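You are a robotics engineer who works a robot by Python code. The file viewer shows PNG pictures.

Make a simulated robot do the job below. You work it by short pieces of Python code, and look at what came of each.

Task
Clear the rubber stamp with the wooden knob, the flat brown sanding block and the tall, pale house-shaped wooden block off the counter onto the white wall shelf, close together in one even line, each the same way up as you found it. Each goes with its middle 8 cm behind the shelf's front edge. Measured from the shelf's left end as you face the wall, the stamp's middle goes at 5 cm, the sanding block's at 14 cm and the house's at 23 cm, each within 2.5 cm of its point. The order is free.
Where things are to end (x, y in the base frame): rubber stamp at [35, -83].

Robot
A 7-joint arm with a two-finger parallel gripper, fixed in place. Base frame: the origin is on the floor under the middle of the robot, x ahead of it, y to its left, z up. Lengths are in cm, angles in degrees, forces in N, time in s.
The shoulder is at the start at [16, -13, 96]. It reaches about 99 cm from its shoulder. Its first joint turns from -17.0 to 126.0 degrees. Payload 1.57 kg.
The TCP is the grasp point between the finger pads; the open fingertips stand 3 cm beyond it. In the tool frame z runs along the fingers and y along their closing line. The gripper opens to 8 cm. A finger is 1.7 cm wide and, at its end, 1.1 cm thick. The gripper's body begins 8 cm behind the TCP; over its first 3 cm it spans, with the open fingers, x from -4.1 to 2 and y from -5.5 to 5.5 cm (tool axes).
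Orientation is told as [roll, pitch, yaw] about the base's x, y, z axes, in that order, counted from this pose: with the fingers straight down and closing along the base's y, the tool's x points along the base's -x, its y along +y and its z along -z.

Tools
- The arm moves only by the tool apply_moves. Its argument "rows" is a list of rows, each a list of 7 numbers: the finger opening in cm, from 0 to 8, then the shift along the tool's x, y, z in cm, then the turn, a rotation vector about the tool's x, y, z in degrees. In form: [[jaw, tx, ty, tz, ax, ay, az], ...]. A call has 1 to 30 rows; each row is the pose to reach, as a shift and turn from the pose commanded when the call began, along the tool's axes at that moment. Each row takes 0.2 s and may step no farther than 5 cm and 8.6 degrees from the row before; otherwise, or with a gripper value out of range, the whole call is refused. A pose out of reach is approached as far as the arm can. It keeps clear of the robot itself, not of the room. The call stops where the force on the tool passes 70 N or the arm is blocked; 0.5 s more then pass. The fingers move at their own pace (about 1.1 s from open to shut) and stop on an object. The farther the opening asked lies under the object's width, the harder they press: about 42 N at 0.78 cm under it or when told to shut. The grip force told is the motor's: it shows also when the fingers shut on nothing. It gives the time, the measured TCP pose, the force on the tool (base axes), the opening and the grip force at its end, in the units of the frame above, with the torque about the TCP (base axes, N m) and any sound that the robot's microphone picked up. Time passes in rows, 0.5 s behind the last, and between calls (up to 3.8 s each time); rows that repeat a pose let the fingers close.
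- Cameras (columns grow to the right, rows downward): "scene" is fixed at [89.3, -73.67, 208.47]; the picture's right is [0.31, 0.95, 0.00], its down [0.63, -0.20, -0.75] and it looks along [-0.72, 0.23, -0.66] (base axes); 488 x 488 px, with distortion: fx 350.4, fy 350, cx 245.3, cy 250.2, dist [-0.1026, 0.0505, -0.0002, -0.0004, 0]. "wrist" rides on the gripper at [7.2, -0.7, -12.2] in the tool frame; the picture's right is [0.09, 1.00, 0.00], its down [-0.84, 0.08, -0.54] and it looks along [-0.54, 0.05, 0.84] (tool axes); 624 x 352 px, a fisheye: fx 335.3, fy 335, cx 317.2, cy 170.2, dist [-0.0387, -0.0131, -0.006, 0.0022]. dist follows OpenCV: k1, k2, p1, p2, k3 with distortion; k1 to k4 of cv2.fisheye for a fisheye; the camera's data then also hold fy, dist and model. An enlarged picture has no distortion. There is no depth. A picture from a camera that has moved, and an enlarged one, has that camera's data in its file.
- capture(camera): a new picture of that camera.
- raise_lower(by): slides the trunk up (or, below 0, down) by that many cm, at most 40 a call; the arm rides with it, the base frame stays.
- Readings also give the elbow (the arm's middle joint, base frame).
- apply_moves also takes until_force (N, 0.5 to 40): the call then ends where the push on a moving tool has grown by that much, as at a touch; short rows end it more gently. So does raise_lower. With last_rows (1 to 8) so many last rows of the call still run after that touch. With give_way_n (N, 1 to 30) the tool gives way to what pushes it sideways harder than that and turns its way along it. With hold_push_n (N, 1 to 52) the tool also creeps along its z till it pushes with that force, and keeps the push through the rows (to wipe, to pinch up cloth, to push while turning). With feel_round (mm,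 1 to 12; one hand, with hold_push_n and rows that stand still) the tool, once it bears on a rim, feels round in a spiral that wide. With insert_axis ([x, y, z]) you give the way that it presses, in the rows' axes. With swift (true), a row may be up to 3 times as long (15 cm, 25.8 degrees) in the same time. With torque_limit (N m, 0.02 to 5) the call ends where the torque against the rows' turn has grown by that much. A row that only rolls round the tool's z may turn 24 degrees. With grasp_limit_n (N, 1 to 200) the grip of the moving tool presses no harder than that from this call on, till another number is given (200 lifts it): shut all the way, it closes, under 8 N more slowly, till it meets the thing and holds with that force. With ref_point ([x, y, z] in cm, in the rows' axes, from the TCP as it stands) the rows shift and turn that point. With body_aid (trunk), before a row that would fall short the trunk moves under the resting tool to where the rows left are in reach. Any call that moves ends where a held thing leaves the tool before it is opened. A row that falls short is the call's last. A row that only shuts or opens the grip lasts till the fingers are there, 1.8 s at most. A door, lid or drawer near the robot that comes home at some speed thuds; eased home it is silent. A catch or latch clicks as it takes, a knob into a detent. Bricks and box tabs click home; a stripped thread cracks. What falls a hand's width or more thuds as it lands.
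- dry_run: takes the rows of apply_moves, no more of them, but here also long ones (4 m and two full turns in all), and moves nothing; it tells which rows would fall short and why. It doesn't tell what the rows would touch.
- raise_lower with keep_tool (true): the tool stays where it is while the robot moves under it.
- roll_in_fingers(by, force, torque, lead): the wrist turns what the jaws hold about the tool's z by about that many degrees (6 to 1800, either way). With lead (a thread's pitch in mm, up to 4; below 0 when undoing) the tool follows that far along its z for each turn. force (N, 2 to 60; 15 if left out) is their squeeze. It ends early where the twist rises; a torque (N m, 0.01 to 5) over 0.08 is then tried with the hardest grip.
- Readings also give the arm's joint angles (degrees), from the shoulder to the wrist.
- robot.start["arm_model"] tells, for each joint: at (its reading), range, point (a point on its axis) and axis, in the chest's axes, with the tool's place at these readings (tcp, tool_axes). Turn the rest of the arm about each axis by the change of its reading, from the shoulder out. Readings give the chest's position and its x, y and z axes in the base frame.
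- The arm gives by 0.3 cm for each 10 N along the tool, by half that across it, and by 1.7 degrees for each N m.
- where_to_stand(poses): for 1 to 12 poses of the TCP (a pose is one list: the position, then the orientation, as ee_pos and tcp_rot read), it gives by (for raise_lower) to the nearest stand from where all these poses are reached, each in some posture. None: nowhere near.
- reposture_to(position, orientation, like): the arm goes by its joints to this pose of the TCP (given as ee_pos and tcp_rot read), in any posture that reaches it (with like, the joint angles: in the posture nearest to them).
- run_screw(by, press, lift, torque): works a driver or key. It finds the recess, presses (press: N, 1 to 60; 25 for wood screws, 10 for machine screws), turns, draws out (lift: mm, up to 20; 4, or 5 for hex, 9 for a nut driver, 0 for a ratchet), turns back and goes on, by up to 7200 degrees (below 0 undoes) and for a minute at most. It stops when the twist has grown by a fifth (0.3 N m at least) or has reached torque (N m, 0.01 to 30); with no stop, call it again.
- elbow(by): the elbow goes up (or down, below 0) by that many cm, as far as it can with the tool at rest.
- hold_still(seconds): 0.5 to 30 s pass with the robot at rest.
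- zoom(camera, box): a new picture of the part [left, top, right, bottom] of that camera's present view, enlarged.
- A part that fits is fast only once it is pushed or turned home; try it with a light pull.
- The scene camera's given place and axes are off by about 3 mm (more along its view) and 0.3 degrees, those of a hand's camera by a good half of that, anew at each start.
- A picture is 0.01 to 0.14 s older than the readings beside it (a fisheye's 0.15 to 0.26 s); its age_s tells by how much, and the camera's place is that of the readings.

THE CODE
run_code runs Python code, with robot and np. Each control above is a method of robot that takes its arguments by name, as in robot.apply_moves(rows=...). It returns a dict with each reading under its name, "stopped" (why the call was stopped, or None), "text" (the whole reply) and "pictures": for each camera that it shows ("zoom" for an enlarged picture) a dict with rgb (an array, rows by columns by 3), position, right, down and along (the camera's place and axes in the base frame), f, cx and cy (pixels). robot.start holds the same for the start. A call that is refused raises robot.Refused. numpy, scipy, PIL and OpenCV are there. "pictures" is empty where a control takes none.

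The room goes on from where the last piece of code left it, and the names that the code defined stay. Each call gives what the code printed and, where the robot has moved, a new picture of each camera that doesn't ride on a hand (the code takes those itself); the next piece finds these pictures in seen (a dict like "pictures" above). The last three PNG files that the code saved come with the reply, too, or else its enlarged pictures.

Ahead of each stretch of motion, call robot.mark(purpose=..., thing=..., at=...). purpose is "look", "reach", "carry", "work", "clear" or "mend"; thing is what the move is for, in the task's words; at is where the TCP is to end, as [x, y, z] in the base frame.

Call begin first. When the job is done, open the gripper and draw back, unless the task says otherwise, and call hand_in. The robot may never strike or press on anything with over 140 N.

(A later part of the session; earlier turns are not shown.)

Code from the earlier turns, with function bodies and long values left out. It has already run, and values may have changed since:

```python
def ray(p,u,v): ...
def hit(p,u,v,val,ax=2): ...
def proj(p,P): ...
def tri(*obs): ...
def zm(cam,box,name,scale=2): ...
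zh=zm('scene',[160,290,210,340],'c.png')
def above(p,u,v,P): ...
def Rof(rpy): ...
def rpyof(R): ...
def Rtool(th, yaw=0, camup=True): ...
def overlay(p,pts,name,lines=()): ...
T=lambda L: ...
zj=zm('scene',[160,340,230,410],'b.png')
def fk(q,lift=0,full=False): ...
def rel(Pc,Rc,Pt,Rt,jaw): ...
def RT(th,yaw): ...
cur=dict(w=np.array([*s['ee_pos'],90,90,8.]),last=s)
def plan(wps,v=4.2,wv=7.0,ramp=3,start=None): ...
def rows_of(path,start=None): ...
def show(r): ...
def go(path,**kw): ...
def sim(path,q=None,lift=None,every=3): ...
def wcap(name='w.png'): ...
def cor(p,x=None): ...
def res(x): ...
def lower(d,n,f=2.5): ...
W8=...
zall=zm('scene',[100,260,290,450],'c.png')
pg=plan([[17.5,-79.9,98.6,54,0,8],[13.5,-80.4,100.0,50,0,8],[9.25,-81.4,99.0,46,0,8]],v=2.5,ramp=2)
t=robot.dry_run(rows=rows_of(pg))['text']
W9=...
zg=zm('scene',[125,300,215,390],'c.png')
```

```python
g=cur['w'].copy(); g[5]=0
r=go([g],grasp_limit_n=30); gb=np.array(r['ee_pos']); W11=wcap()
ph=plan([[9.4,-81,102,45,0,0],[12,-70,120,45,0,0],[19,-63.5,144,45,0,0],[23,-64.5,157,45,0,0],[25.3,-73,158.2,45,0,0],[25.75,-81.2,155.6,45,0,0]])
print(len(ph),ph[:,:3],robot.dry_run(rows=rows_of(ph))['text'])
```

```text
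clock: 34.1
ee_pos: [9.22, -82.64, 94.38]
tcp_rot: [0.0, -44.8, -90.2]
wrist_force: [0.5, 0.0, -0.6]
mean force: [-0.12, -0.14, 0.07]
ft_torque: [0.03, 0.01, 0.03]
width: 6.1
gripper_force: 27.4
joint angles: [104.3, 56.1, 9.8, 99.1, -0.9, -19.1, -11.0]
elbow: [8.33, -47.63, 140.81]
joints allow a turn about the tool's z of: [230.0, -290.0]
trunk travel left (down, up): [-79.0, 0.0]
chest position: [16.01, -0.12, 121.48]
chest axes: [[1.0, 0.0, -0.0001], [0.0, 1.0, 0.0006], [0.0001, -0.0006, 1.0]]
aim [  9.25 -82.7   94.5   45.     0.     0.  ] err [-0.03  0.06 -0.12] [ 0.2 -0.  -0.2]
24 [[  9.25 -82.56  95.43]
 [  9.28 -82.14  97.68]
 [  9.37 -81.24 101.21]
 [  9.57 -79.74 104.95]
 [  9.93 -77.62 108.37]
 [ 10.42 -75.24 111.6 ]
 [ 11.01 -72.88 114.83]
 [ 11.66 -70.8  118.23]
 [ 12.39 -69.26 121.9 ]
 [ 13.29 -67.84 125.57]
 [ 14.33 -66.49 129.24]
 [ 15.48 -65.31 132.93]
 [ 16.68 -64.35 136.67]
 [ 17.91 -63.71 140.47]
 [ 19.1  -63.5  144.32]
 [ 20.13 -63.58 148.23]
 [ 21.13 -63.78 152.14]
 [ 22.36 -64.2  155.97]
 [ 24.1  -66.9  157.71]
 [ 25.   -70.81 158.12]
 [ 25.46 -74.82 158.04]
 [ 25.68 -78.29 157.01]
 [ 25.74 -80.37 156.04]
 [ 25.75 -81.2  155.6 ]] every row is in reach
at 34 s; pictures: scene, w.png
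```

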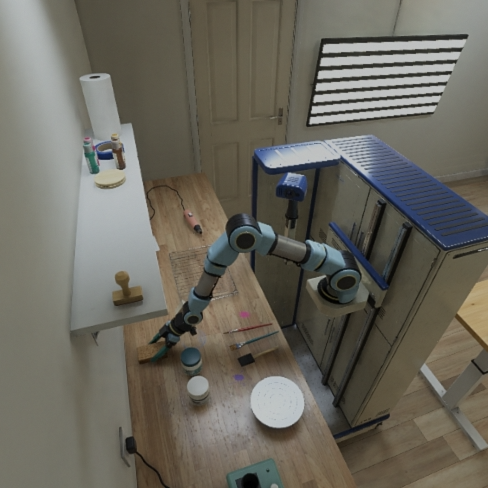

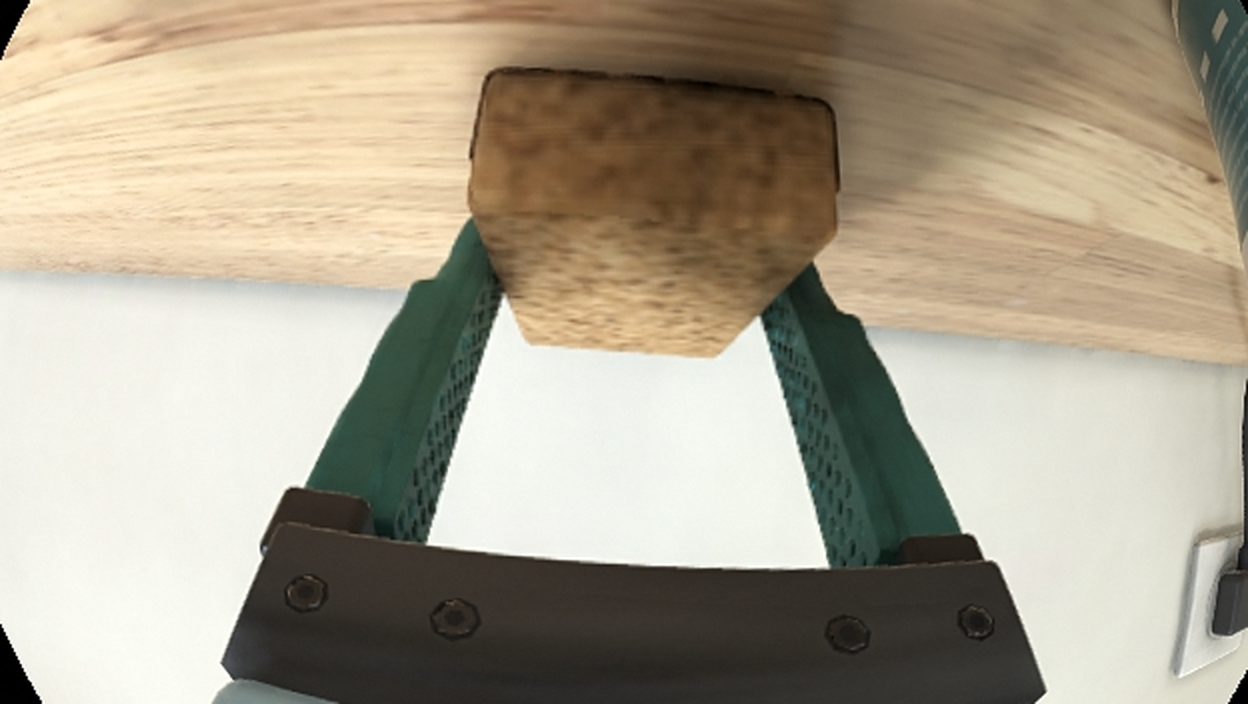

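```python
robot.mark(purpose='carry',thing='sanding block',at=[25.75,-81.2,154.5])
r=go(ph); W12=wcap(); zg=zm('scene',[70,205,190,325],'c.png')
```

```text
clock: 39.5
ee_pos: [25.49, -81.04, 155.34]
tcp_rot: [0.0, -44.9, -90.0]
wrist_force: [0.1, -0.6, -1.7]
ft_torque: [0.01, 0.02, 0.0]
width: 6.1
gripper_force: 28.2
joint angles: [94.6, 26.3, 30.0, 47.1, -27.7, 66.4, 19.0]
elbow: [16.22, -34.04, 156.17]
joints allow a turn about the tool's z of: [160.0, -200.0]
trunk travel left (down, up): [-79.0, 0.0]
chest position: [16.02, -0.1, 121.46]
chest axes: [[1.0, 0.0, -0.0002], [0.0, 1.0, 0.0005], [0.0002, -0.0005, 1.0]]
aim [ 25.75 -81.2  155.6   45.     0.     0.  ] err [-0.26  0.16 -0.26] [0.1 0.  0. ]
at 40 s; pictures: scene, w.png, c.png
```

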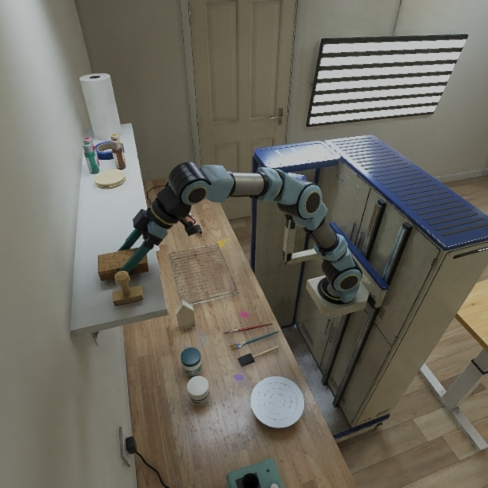

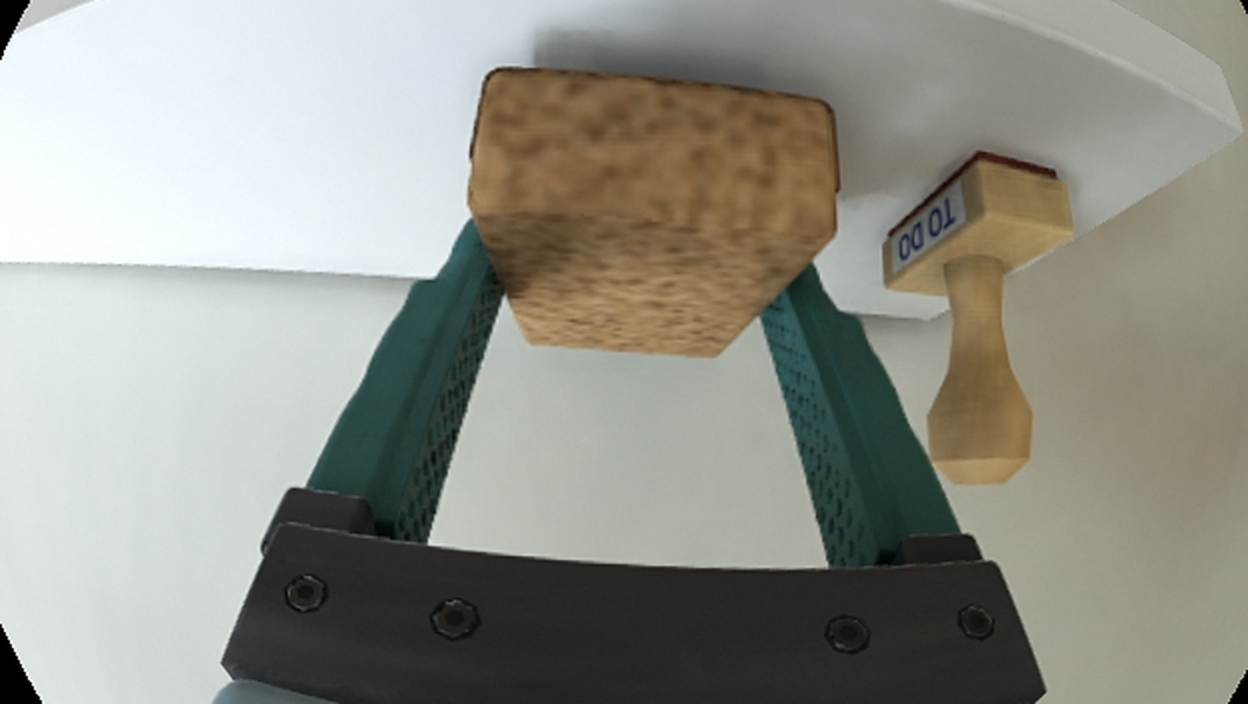

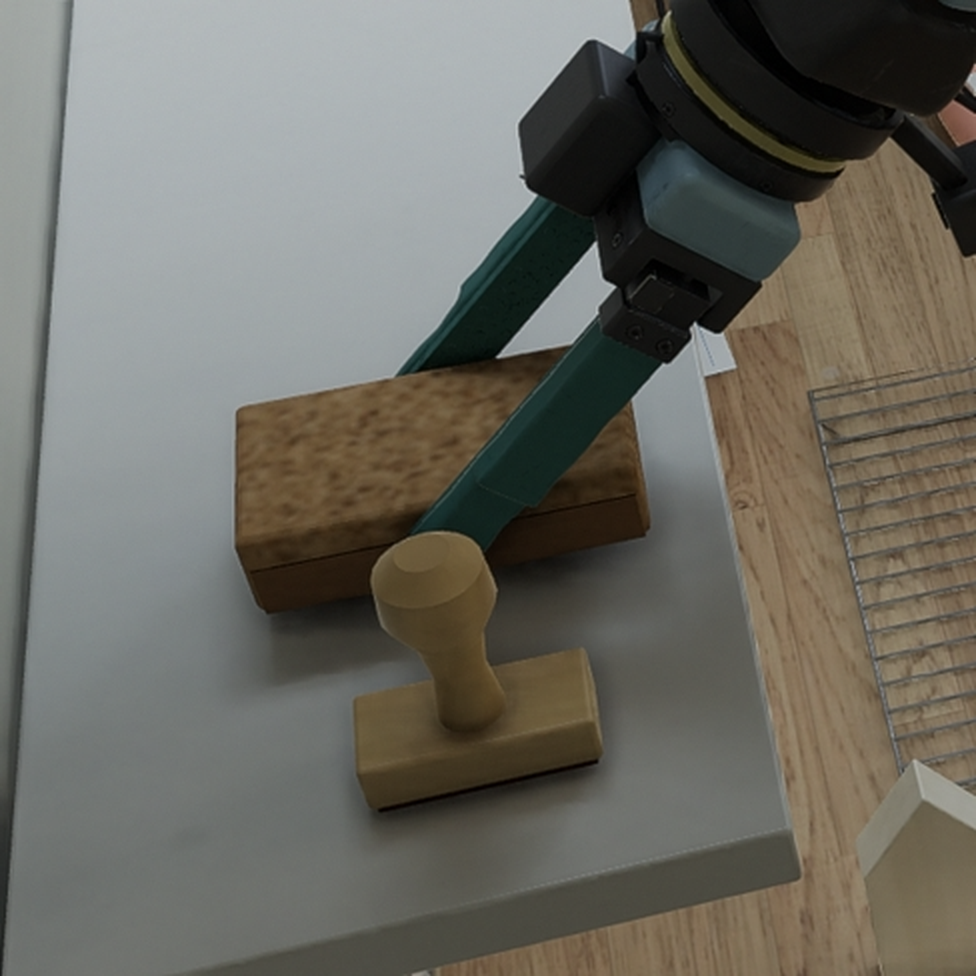

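```python
def lower(d,n,f=3):
    a=cur['w'].copy(); path=[a-np.array([0,0,d*(i+1)/n,0,0,0]) for i in range(n)]
    r=go(path,until_force=f)
    if r['stopped']: cur['w'][2]=r['ee_pos'][2]
    return r
r=lower(1.75,7); W13=wcap(); zg=zm('scene',[70,205,190,325],'c.png')
print(r['ee_pos'][2]-gb[2])
```

```text
STOPPED stopped in row 6: the force on the tool changed by as much as was asked; the commanded pose now lies on the row's line, as far along as the tool got
clock: 41.3
ee_pos: [25.75, -81.21, 154.35]
tcp_rot: [0.1, -45.0, -90.2]
wrist_force: [0.4, -0.1, 0.2]
ft_torque: [-0.02, -0.02, 0.02]
width: 6.1
gripper_force: 28.4
joint angles: [94.9, 25.7, 29.7, 49.9, -27.4, 64.4, 19.8]
elbow: [16.15, -33.51, 156.29]
joints allow a turn about the tool's z of: [160.0, -200.0]
trunk travel left (down, up): [-79.0, 0.0]
chest position: [16.02, -0.09, 121.45]
chest axes: [[1.0, 0.0, -0.0002], [0.0, 1.0, 0.0004], [0.0002, -0.0004, 1.0]]
stopped in row 6: the force on the tool changed by as much as was asked; the commanded pose now lies on the row's line, as far along as the tool got
aim [ 25.75 -81.2  153.85  45.     0.     0.  ] err [ 0.   -0.01  0.5 ] [-0.   -0.07 -0.13]
59.97
at 41 s; pictures: scene, w.png, c.png
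```

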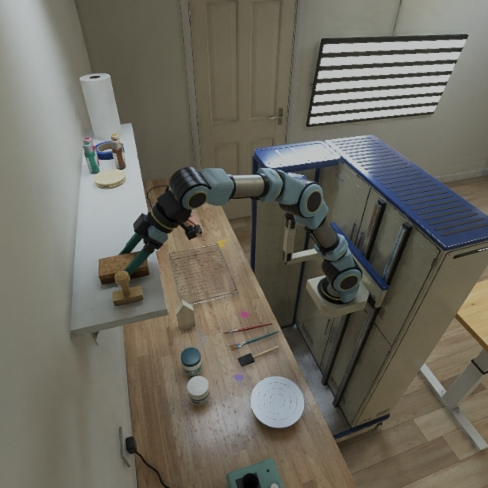

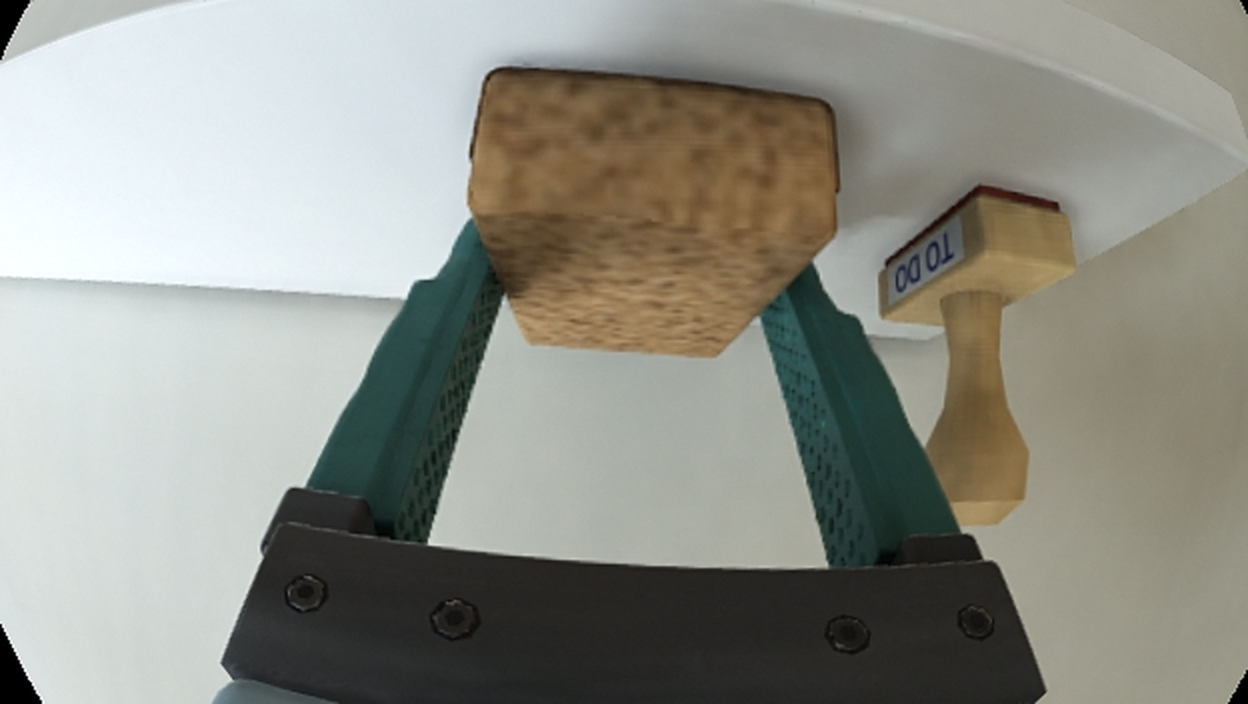

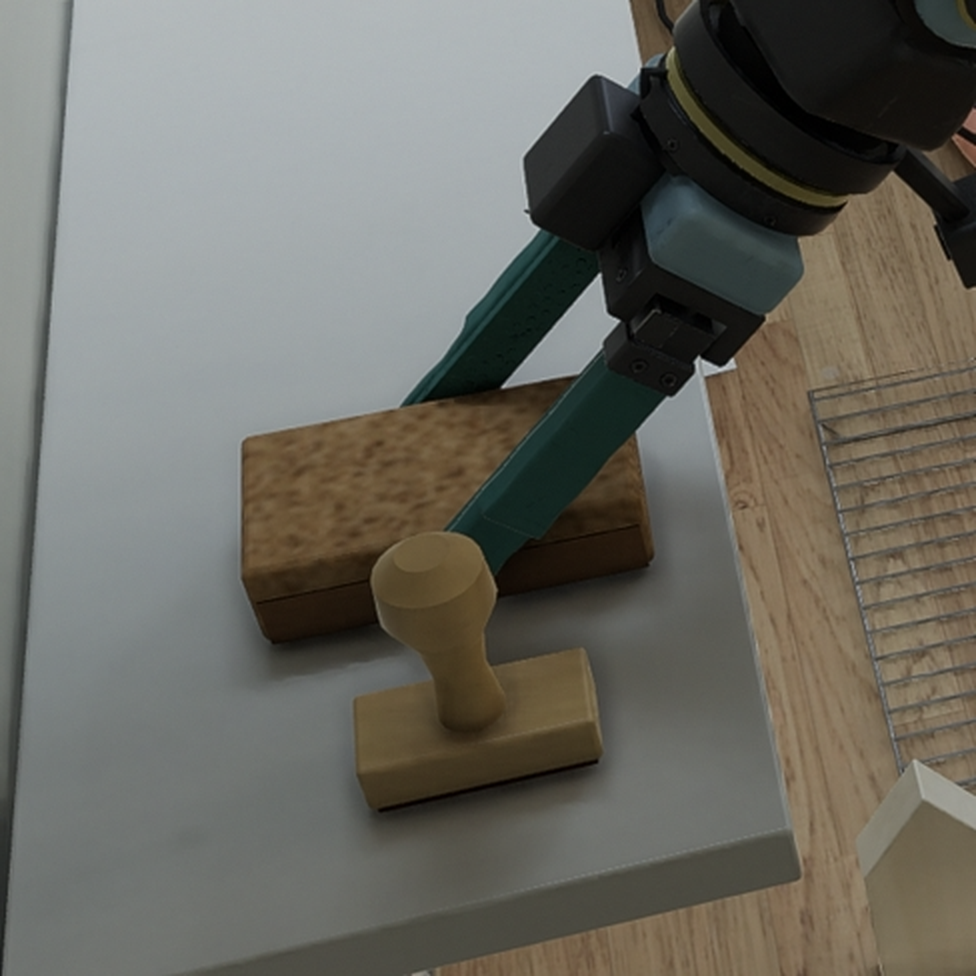

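```python
zh2=zm('scene',[160,290,210,340],'a.png')
g=cur['w'].copy(); g[5]=7.8
pi1=plan([[25.6,-77,158,45,0,7.8],[22.5,-66.5,156.5,43,2,7.8]],start=g,ramp=2,v=3.5)
pi2=plan([[10,-61.5,128,38,-6,6.5],[1.2,-59.8,110,35,-1.5,6],[-0.6,-61,104.6,35,0,6]],start=pi1[-1],ramp=2.5)
print(len(pi1),len(pi2),robot.dry_run(rows=rows_of(np.r_[pi1,pi2,[[-0.6,-68.7,99.2,35,0,6]]]))['text'])
print(pi1[:,:3])
q=sim(np.r_[pi1,pi2,plan([[-0.6,-68.7,99.2,35,0,6]],start=pi2[-1])],every=2)
```

```text
7 16 every row is in reach
[[ 25.74 -80.54 155.23]
 [ 25.69 -78.78 157.21]
 [ 25.49 -75.86 158.  ]
 [ 24.82 -72.81 157.88]
 [ 23.84 -69.87 157.47]
 [ 22.9  -67.46 156.84]
 [ 22.5  -66.5  156.5 ]]
0 [ 26. -81. 155.  45.   0.] q [ 95.  25.  30.  50. -27.  65.  20.] elb [ 16. -33. 157.] wr [ 26. -65. 171.] 0.01
2 [ 25. -76. 158.  45.   0.] q [ 98.  18.  31.  56. -24.  66.  19.] elb [ 16. -29. 159.] wr [ 25. -60. 174.] 0.01
4 [ 24. -70. 157.  44.   1.] q [108.   6.  32.  72. -14.  58.  14.] elb [ 16. -21. 161.] wr [ 24. -54. 173.] 0.01
6 [ 22. -67. 156.  43.   2.] q [112.  -2.  30.  82.  -5.  53.   8.] elb [ 17. -16. 162.] wr [ 22. -50. 172.] 0.02
8 [ 21. -66. 153.  42.   0.] q [113.  -5.  28.  91.  -3.  46.   7.] elb [ 18. -14. 162.] wr [ 21. -49. 168.] 0.01
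10 [ 18. -64. 145.  41.  -3.] q [115.  -9.  25. 107.  -0.  32.   6.] elb [ 19. -11. 162.] wr [ 19. -47. 160.] 0.01
12 [ 15. -63. 138.  40.  -5.] q [115.  -9.  22. 120.   2.  18.   2.] elb [ 19. -11. 162.] wr [ 16. -46. 152.] 0.02
14 [ 11. -62. 131.  38.  -6.] q [105.  -6.   9. 131.   9.   3.  -8.] elb [ 17. -13. 162.] wr [ 13. -44. 145.] 0.06
16 [  8. -61. 123.  37.  -5.] q [ 93.   1. -10. 139. -25. -14.  20.] elb [ 15. -18. 162.] wr [  9. -43. 137.] 0.01
18 [  4. -60. 116.  36.  -3.] q [ 99.  13. -13. 143. -31. -34.  18.] elb [ 13. -26. 160.] wr [  5. -42. 129.] 0.02
20 [  1. -60. 108.  35.  -1.] q [104.  28. -15. 142. -35. -50.  14.] elb [  9. -34. 155.] wr [  1. -42. 121.] 0.01
22 [ -1. -61. 105.  35.   0.] q [106.  35. -15. 139. -36. -54.  13.] elb [  8. -38. 152.] wr [ -1. -43. 118.] 0.0
24 [ -1. -63. 103.  35.   0.] q [105.  39. -14. 135. -33. -54.  13.] elb [  8. -40. 150.] wr [ -1. -45. 116.] 0.0
26 [ -1. -68. 100.  35.   0.] q [104.  45. -13. 127. -31. -52.  14.] elb [  8. -43. 147.] wr [ -1. -50. 113.] 0.0
27 [ -1. -69.  99.  35.   0.] q [103.  46. -12. 126. -30. -52.  15.] elb [  8. -44. 146.] wr [ -1. -50. 112.] 0.02
at 41 s; pictures: scene, a.png
```

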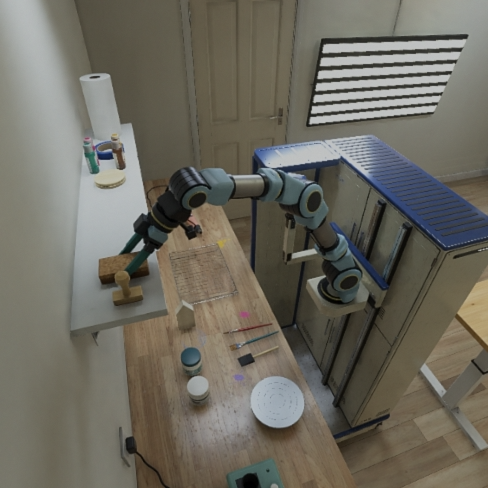

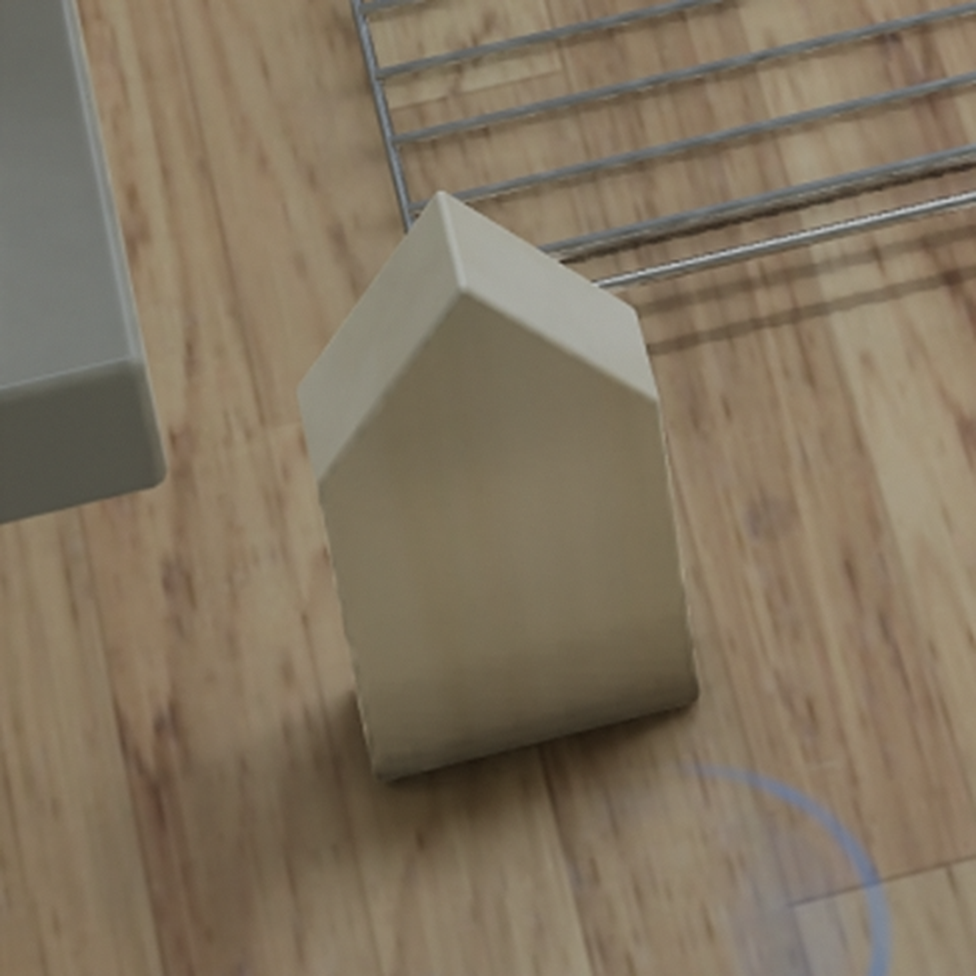

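```python
robot.mark(purpose='clear',thing='sanding block',at=[22.5,-66.5,156.5])
r=go([g]); r=go(pi1)
if not r['stopped']:
    robot.mark(purpose='reach',thing='house-shaped wooden block',at=[-0.6,-68.7,99.2])
    r=go(pi2)
W14=wcap()
def house(x0,y0,z0,hx=1.4,hy=3.43):
    f=lambda x:[(x,y0-hy,z0),(x,y0+hy,z0),(x,y0+hy,z0+9.95),(x,y0,z0+14.65),(x,y0-hy,z0+9.95),(x,y0-hy,z0)]
    return [f(x0-hx),f(x0+hx)]
overlay(W14,[],'w.png',house(-.6,-69.1,90.85))
zg=zm('scene',[150,250,250,350],'c.png')
```

```text
clock: 41.8
ee_pos: [25.66, -81.1, 154.47]
tcp_rot: [0.1, -45.0, -90.2]
wrist_force: [0.4, -0.4, 0.7]
mean force: [-0.05, 0.38, -0.32]
ft_torque: [0.01, 0.0, -0.03]
width: 7.79
gripper_force: 0.1
joint angles: [95.0, 25.6, 29.7, 50.0, -27.4, 64.4, 19.8]
elbow: [16.17, -33.39, 156.08]
joints allow a turn about the tool's z of: [160.0, -200.0]
trunk travel left (down, up): [-79.0, 0.0]
chest position: [16.02, -0.09, 121.46]
chest axes: [[1.0, 0.0, -0.0002], [0.0, 1.0, 0.0005], [0.0002, -0.0005, 1.0]]
aim [ 25.75 -81.2  154.35  45.     0.     7.8 ] err [-0.09  0.1   0.12] [-0.   -0.07 -0.13]
clock: 43.8
ee_pos: [22.64, -66.09, 156.47]
tcp_rot: [0.1, -47.0, -88.4]
wrist_force: [0.4, -0.6, 0.9]
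ft_torque: [-0.02, -0.01, 0.03]
width: 7.79
gripper_force: 0.0
joint angles: [108.6, -1.9, 26.9, 81.7, -5.2, 53.4, 8.3]
elbow: [16.92, -15.45, 161.93]
joints allow a turn about the tool's z of: [160.0, -180.0]
trunk travel left (down, up): [-79.0, 0.0]
chest position: [16.01, -0.13, 121.48]
chest axes: [[1.0, 0.0, -0.0002], [0.0, 1.0, 0.0002], [0.0002, -0.0002, 1.0]]
aim [ 22.5 -66.5 156.5  43.    2.    7.8] err [ 0.14  0.41 -0.03] [ 0.   -0.07 -0.33]
clock: 47.9
ee_pos: [-0.67, -61.14, 104.52]
tcp_rot: [0.0, -55.3, -90.2]
wrist_force: [-0.7, 0.0, -0.8]
ft_torque: [-0.01, -0.02, 0.03]
width: 6.14
gripper_force: 0.1
joint angles: [84.4, 42.7, -40.0, 138.9, -39.3, -64.5, 28.8]
elbow: [16.31, -42.63, 149.17]
joints allow a turn about the tool's z of: [170.0, -250.0]
trunk travel left (down, up): [-79.0, 0.0]
chest position: [15.99, -0.16, 121.52]
chest axes: [[1.0, 0.0, -0.0001], [0.0, 1.0, 0.0005], [0.0001, -0.0005, 1.0]]
aim [ -0.6 -61.  104.6  35.    0.    6. ] err [-0.07 -0.14 -0.08] [-0.3  0.  -0.2]
at 48 s; pictures: scene, w.png, c.png
```

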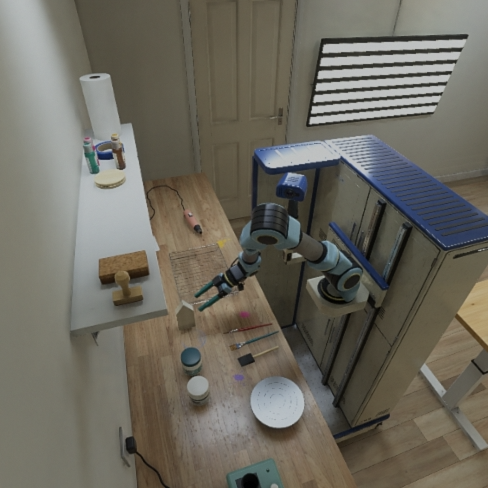

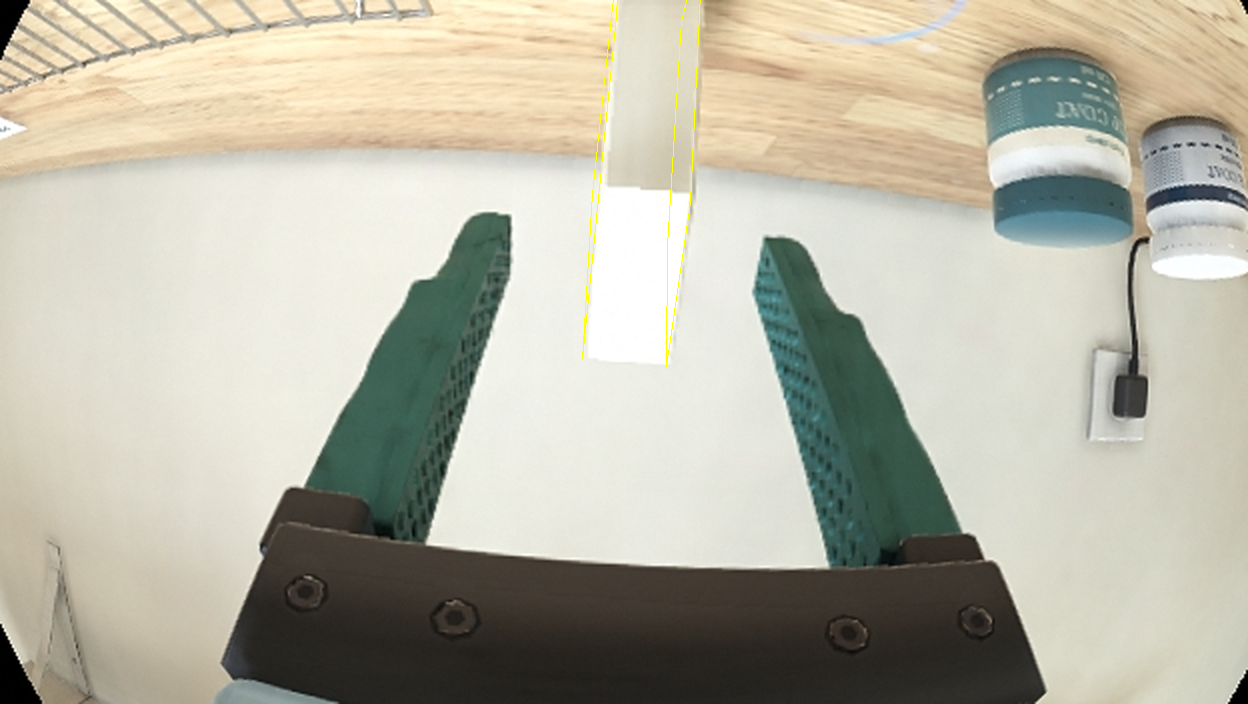

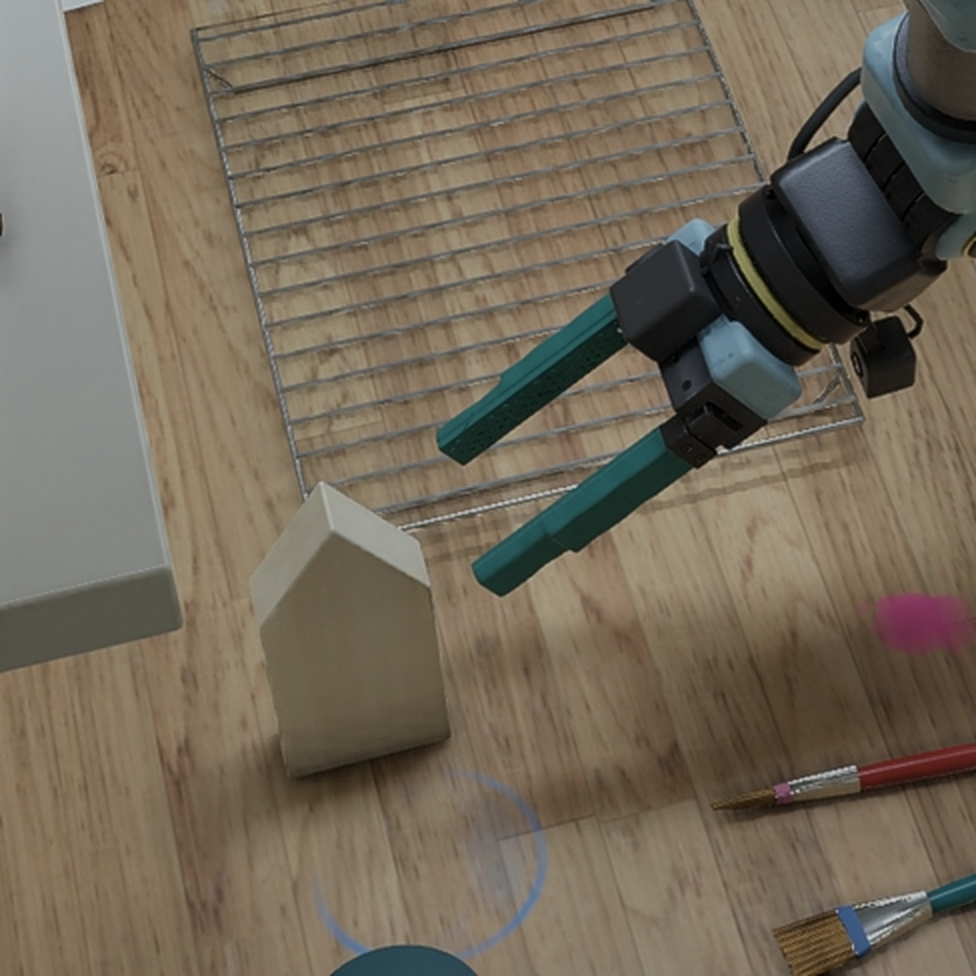

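```python
print(hit(W14,606,186,-65.7,1),hit(W14,694,192,-65.7,1),hit(W14,588,358,-69.1,1),hit(W14,669,364,-69.1,1))
r=go(plan([[-0.45,-68.6,99.2,35,0,6]],v=2.2,ramp=2))
W15=wcap(); zg=zm('scene',[150,265,240,355],'c.png')
overlay(W15,[],'w.png',house(-.5,-69.1,90.85))
```

```text
[ -1.64 -65.7  100.52] [  0.9  -65.7  100.47] [ -1.82 -69.1  105.43] [  0.86 -69.1  105.43]
clock: 49.5
ee_pos: [-0.27, -68.69, 99.46]
tcp_rot: [0.1, -55.1, -90.2]
wrist_force: [0.7, 0.4, -0.2]
ft_torque: [0.01, 0.0, -0.01]
width: 6.14
gripper_force: 0.0
joint angles: [83.7, 52.6, -35.2, 126.1, -32.8, -60.5, 32.8]
elbow: [17.47, -46.94, 143.25]
joints allow a turn about the tool's z of: [170.0, -200.0]
trunk travel left (down, up): [-79.0, 0.0]
chest position: [16.0, -0.17, 121.45]
chest axes: [[1.0, 0.0, -0.0001], [0.0, 1.0, 0.0005], [0.0001, -0.0005, 1.0]]
aim [ -0.45 -68.6   99.2   35.     0.     6.  ] err [ 0.18 -0.09  0.26] [-0.1  -0.06 -0.12]
at 49 s; pictures: scene, c.png, w.png
```

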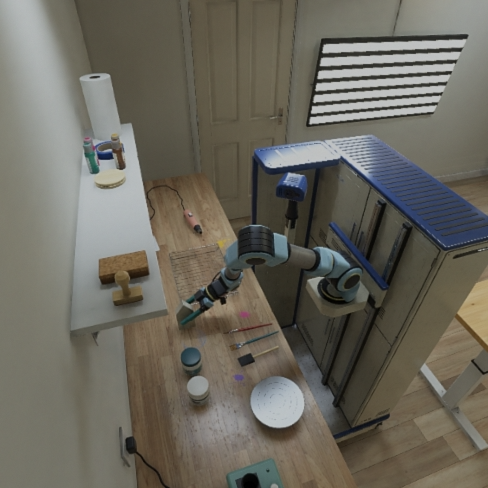

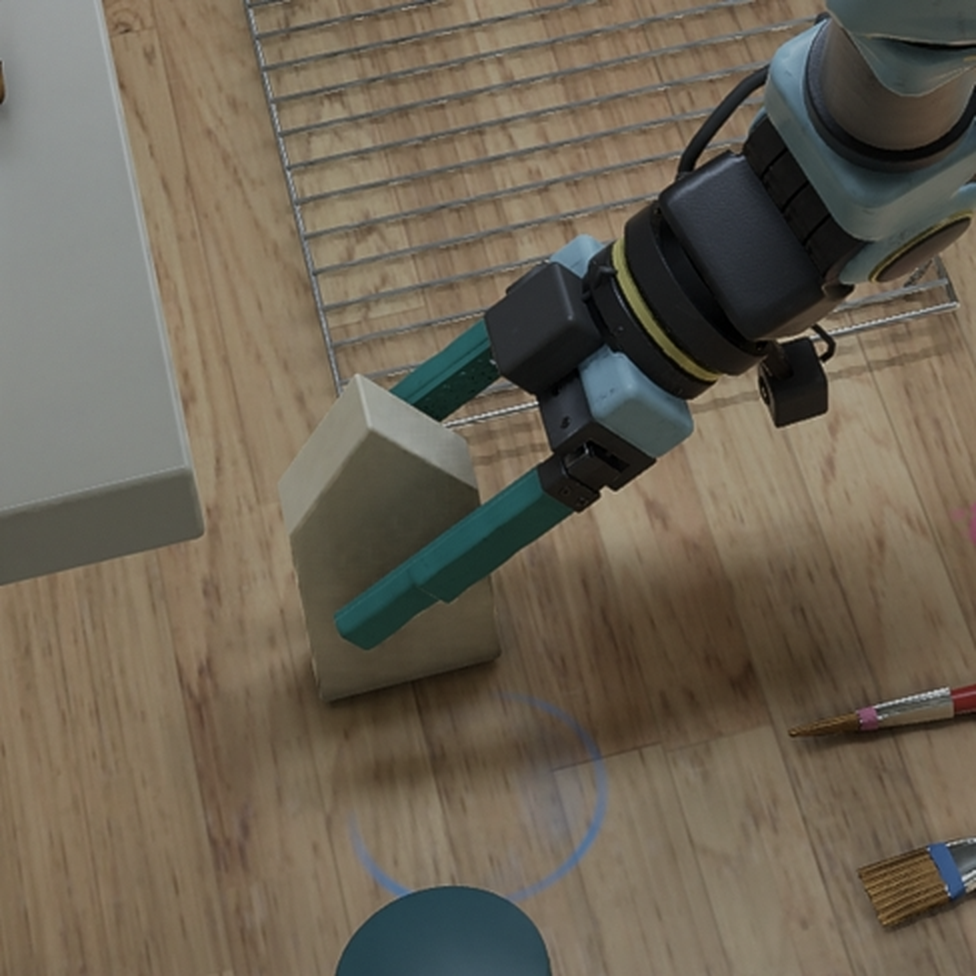

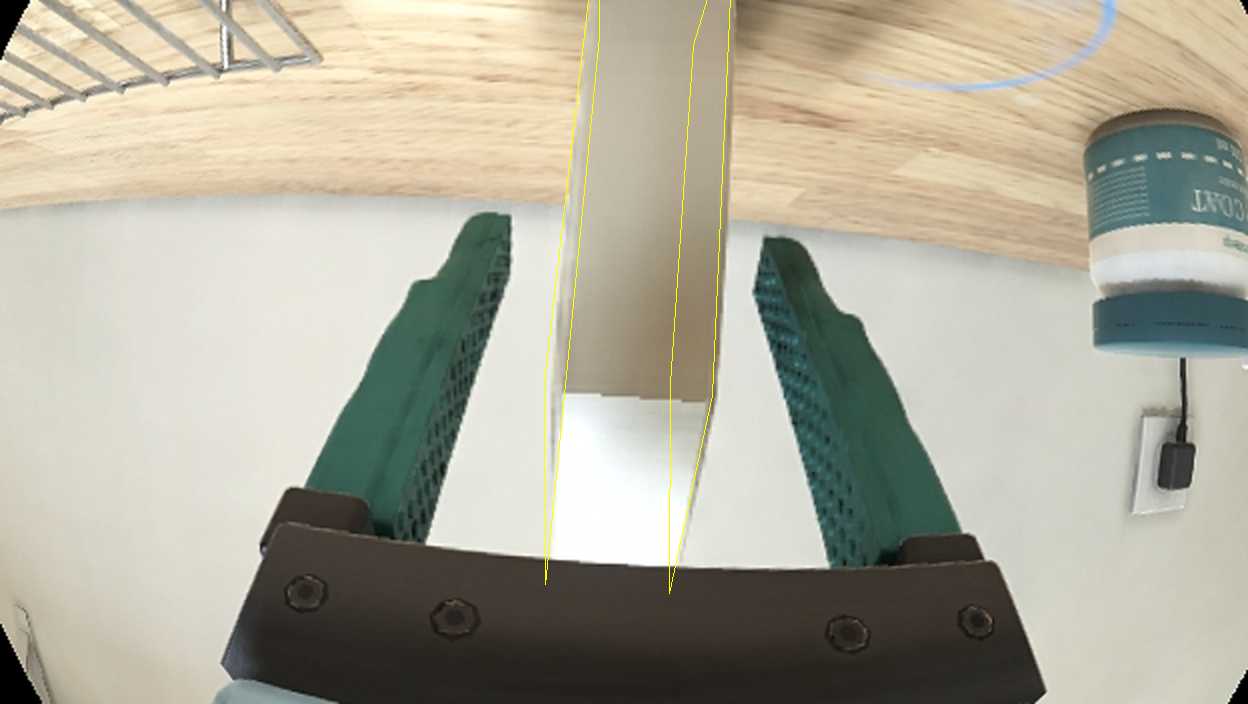

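```python
g=cur['w'].copy(); g[5]=0
r=go([g],grasp_limit_n=30); gh=np.array(r['ee_pos']); W16=wcap()
pj=plan([[0,-68,106,35,0,0],[9,-65.3,128,35,-4,0],[15,-65,152,35,0,0],[16.3,-66.8,162,35,0,0],[16.7,-75,163,35,0,0],[16.75,-82.25,160.7,35,0,0]])
print(len(pj),pj[:,:3],robot.dry_run(rows=rows_of(pj))['text'])
```

```text
clock: 51.0
ee_pos: [-0.26, -68.66, 99.47]
tcp_rot: [-0.1, -55.0, -89.8]
wrist_force: [0.6, 0.2, -0.8]
mean force: [-0.07, -0.18, 0.29]
ft_torque: [-0.01, -0.01, -0.02]
width: 2.76
gripper_force: 28.3
joint angles: [83.8, 52.5, -35.3, 126.1, -33.4, -60.4, 32.8]
elbow: [17.63, -47.43, 143.29]
joints allow a turn about the tool's z of: [170.0, -200.0]
trunk travel left (down, up): [-79.0, 0.0]
chest position: [15.99, -0.18, 121.46]
chest axes: [[1.0, 0.0, -0.0001], [0.0, 1.0, 0.0005], [0.0001, -0.0005, 1.0]]
aim [ -0.45 -68.6   99.2   35.     0.     0.  ] err [ 0.19 -0.06  0.27] [-0.    0.06  0.12]
23 [[ -0.44 -68.52 100.14]
 [ -0.33 -68.33 102.4 ]
 [ -0.   -68.   105.99]
 [  0.81 -67.53 109.89]
 [  2.24 -66.97 113.61]
 [  3.98 -66.41 117.19]
 [  5.83 -65.9  120.72]
 [  7.58 -65.51 124.32]
 [  9.02 -65.3  128.06]
 [ 10.19 -65.22 131.91]
 [ 11.31 -65.14 135.77]
 [ 12.35 -65.09 139.65]
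 [ 13.31 -65.04 143.56]
 [ 14.17 -65.01 147.49]
 [ 14.91 -65.   151.44]
 [ 15.47 -65.18 155.41]
 [ 15.93 -65.76 159.37]
 [ 16.42 -67.85 162.36]
 [ 16.62 -71.83 162.87]
 [ 16.71 -75.85 162.96]
 [ 16.74 -79.35 162.08]
 [ 16.75 -81.42 161.14]
 [ 16.75 -82.25 160.7 ]] every row is in reach
at 51 s; pictures: scene, w.png
```

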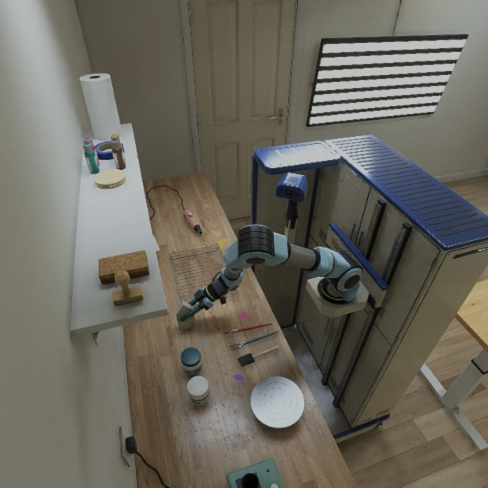

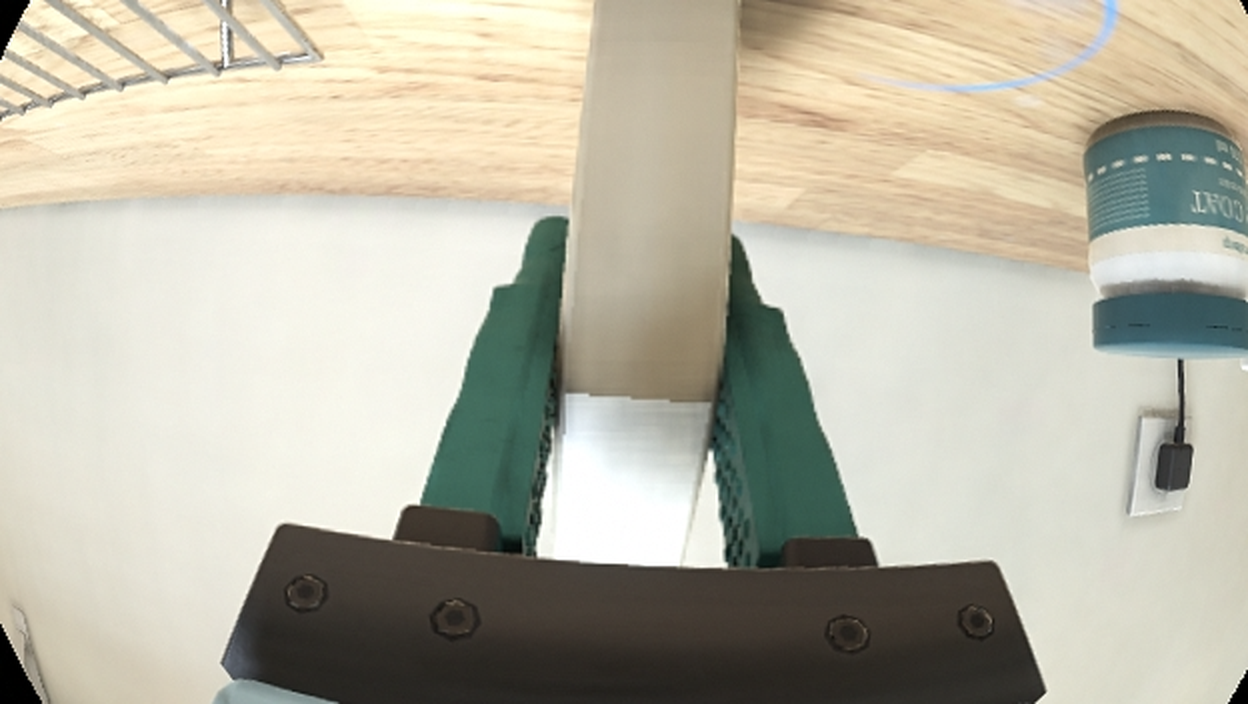

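```python
robot.mark(purpose='carry',thing='house-shaped wooden block',at=[16.75,-82.25,159.5])
r=go(pj); W17=wcap(); zg=zm('scene',[55,175,205,325],'c.png')
```

```text
clock: 56.5
ee_pos: [16.58, -82.3, 160.73]
tcp_rot: [0.1, -54.8, -90.3]
wrist_force: [0.2, 0.0, -1.6]
ft_torque: [0.01, 0.0, 0.02]
width: 2.75
gripper_force: 27.9
joint angles: [63.6, 27.9, -54.1, 46.8, 37.3, 60.5, -14.2]
elbow: [22.54, -33.07, 156.03]
joints allow a turn about the tool's z of: [190.0, -170.0]
trunk travel left (down, up): [-79.0, 0.0]
chest position: [16.01, -0.18, 121.52]
chest axes: [[1.0, 0.0, -0.0003], [0.0, 1.0, 0.0006], [0.0003, -0.0006, 1.0]]
aim [ 16.75 -82.25 160.7   35.     0.     0.  ] err [-0.17 -0.05  0.03] [ 0.2  -0.06 -0.22]
at 56 s; pictures: scene, w.png, c.png
```

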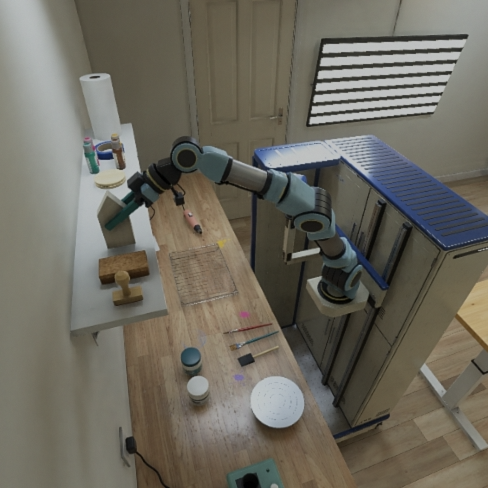

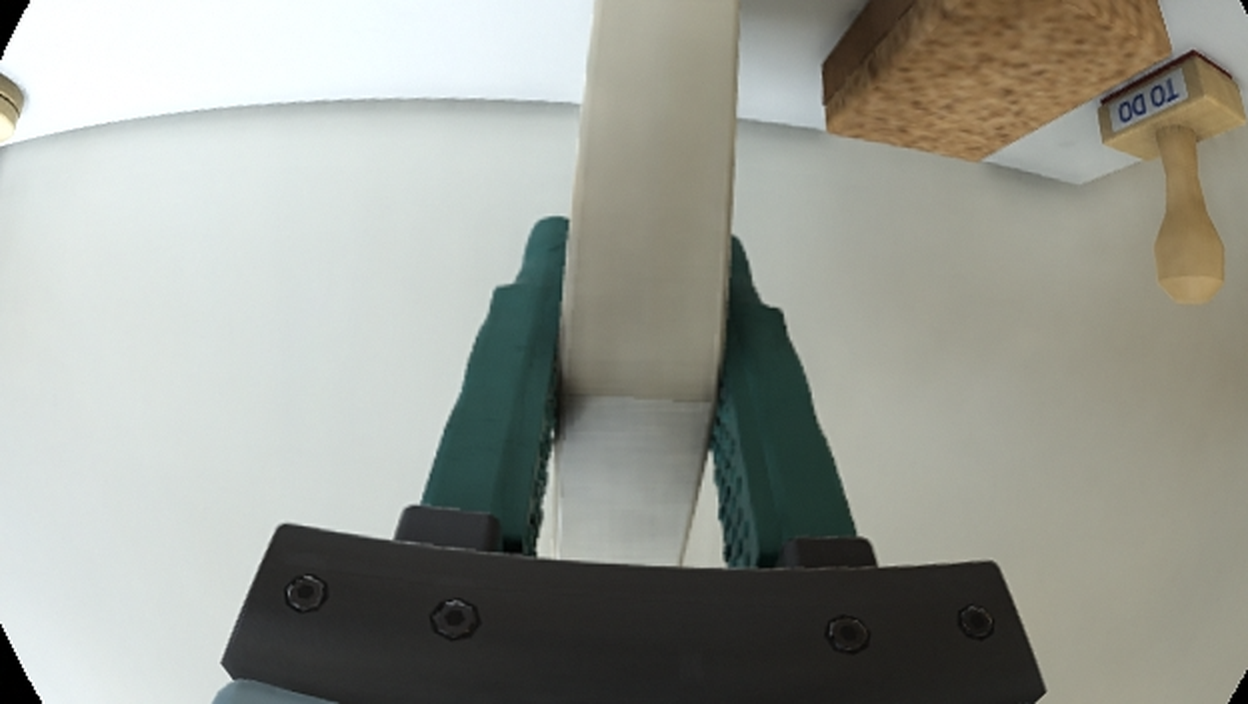

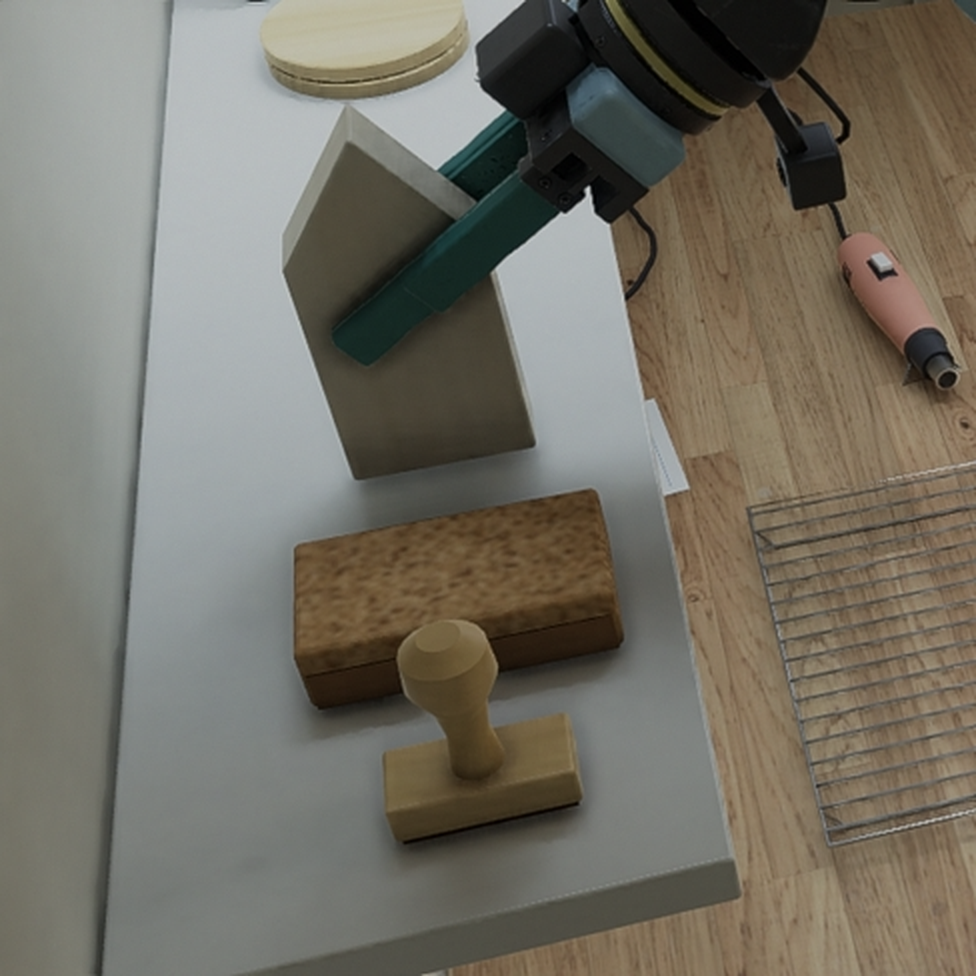

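```python
r=lower(2.0,8); W18=wcap(); zg=zm('scene',[55,175,205,325],'c.png')
print(r['ee_pos'][2]-gh[2])
```

```text
STOPPED stopped in row 8: the force on the tool changed by as much as was asked; the commanded pose now lies on the row's line, as far along as the tool got
clock: 58.5
ee_pos: [16.57, -82.23, 159.37]
tcp_rot: [0.0, -55.0, -90.3]
wrist_force: [-0.9, -0.9, -0.6]
ft_torque: [0.0, 0.02, 0.0]
width: 2.75
gripper_force: 28.3
joint angles: [61.4, 26.7, -54.2, 51.3, 36.2, 57.2, -15.3]
elbow: [23.11, -32.26, 156.4]
joints allow a turn about the tool's z of: [190.0, -170.0]
trunk travel left (down, up): [-79.0, 0.0]
chest position: [16.01, -0.16, 121.51]
chest axes: [[1.0, 0.0, -0.0002], [0.0, 1.0, 0.0004], [0.0002, -0.0004, 1.0]]
stopped in row 8: the force on the tool changed by as much as was asked; the commanded pose now lies on the row's line, as far along as the tool got
aim [ 16.75 -82.25 158.7   35.     0.     0.  ] err [-0.18  0.02  0.67] [ 0.   0.  -0.3]
59.900000000000006
at 59 s; pictures: scene, w.png, c.png
```

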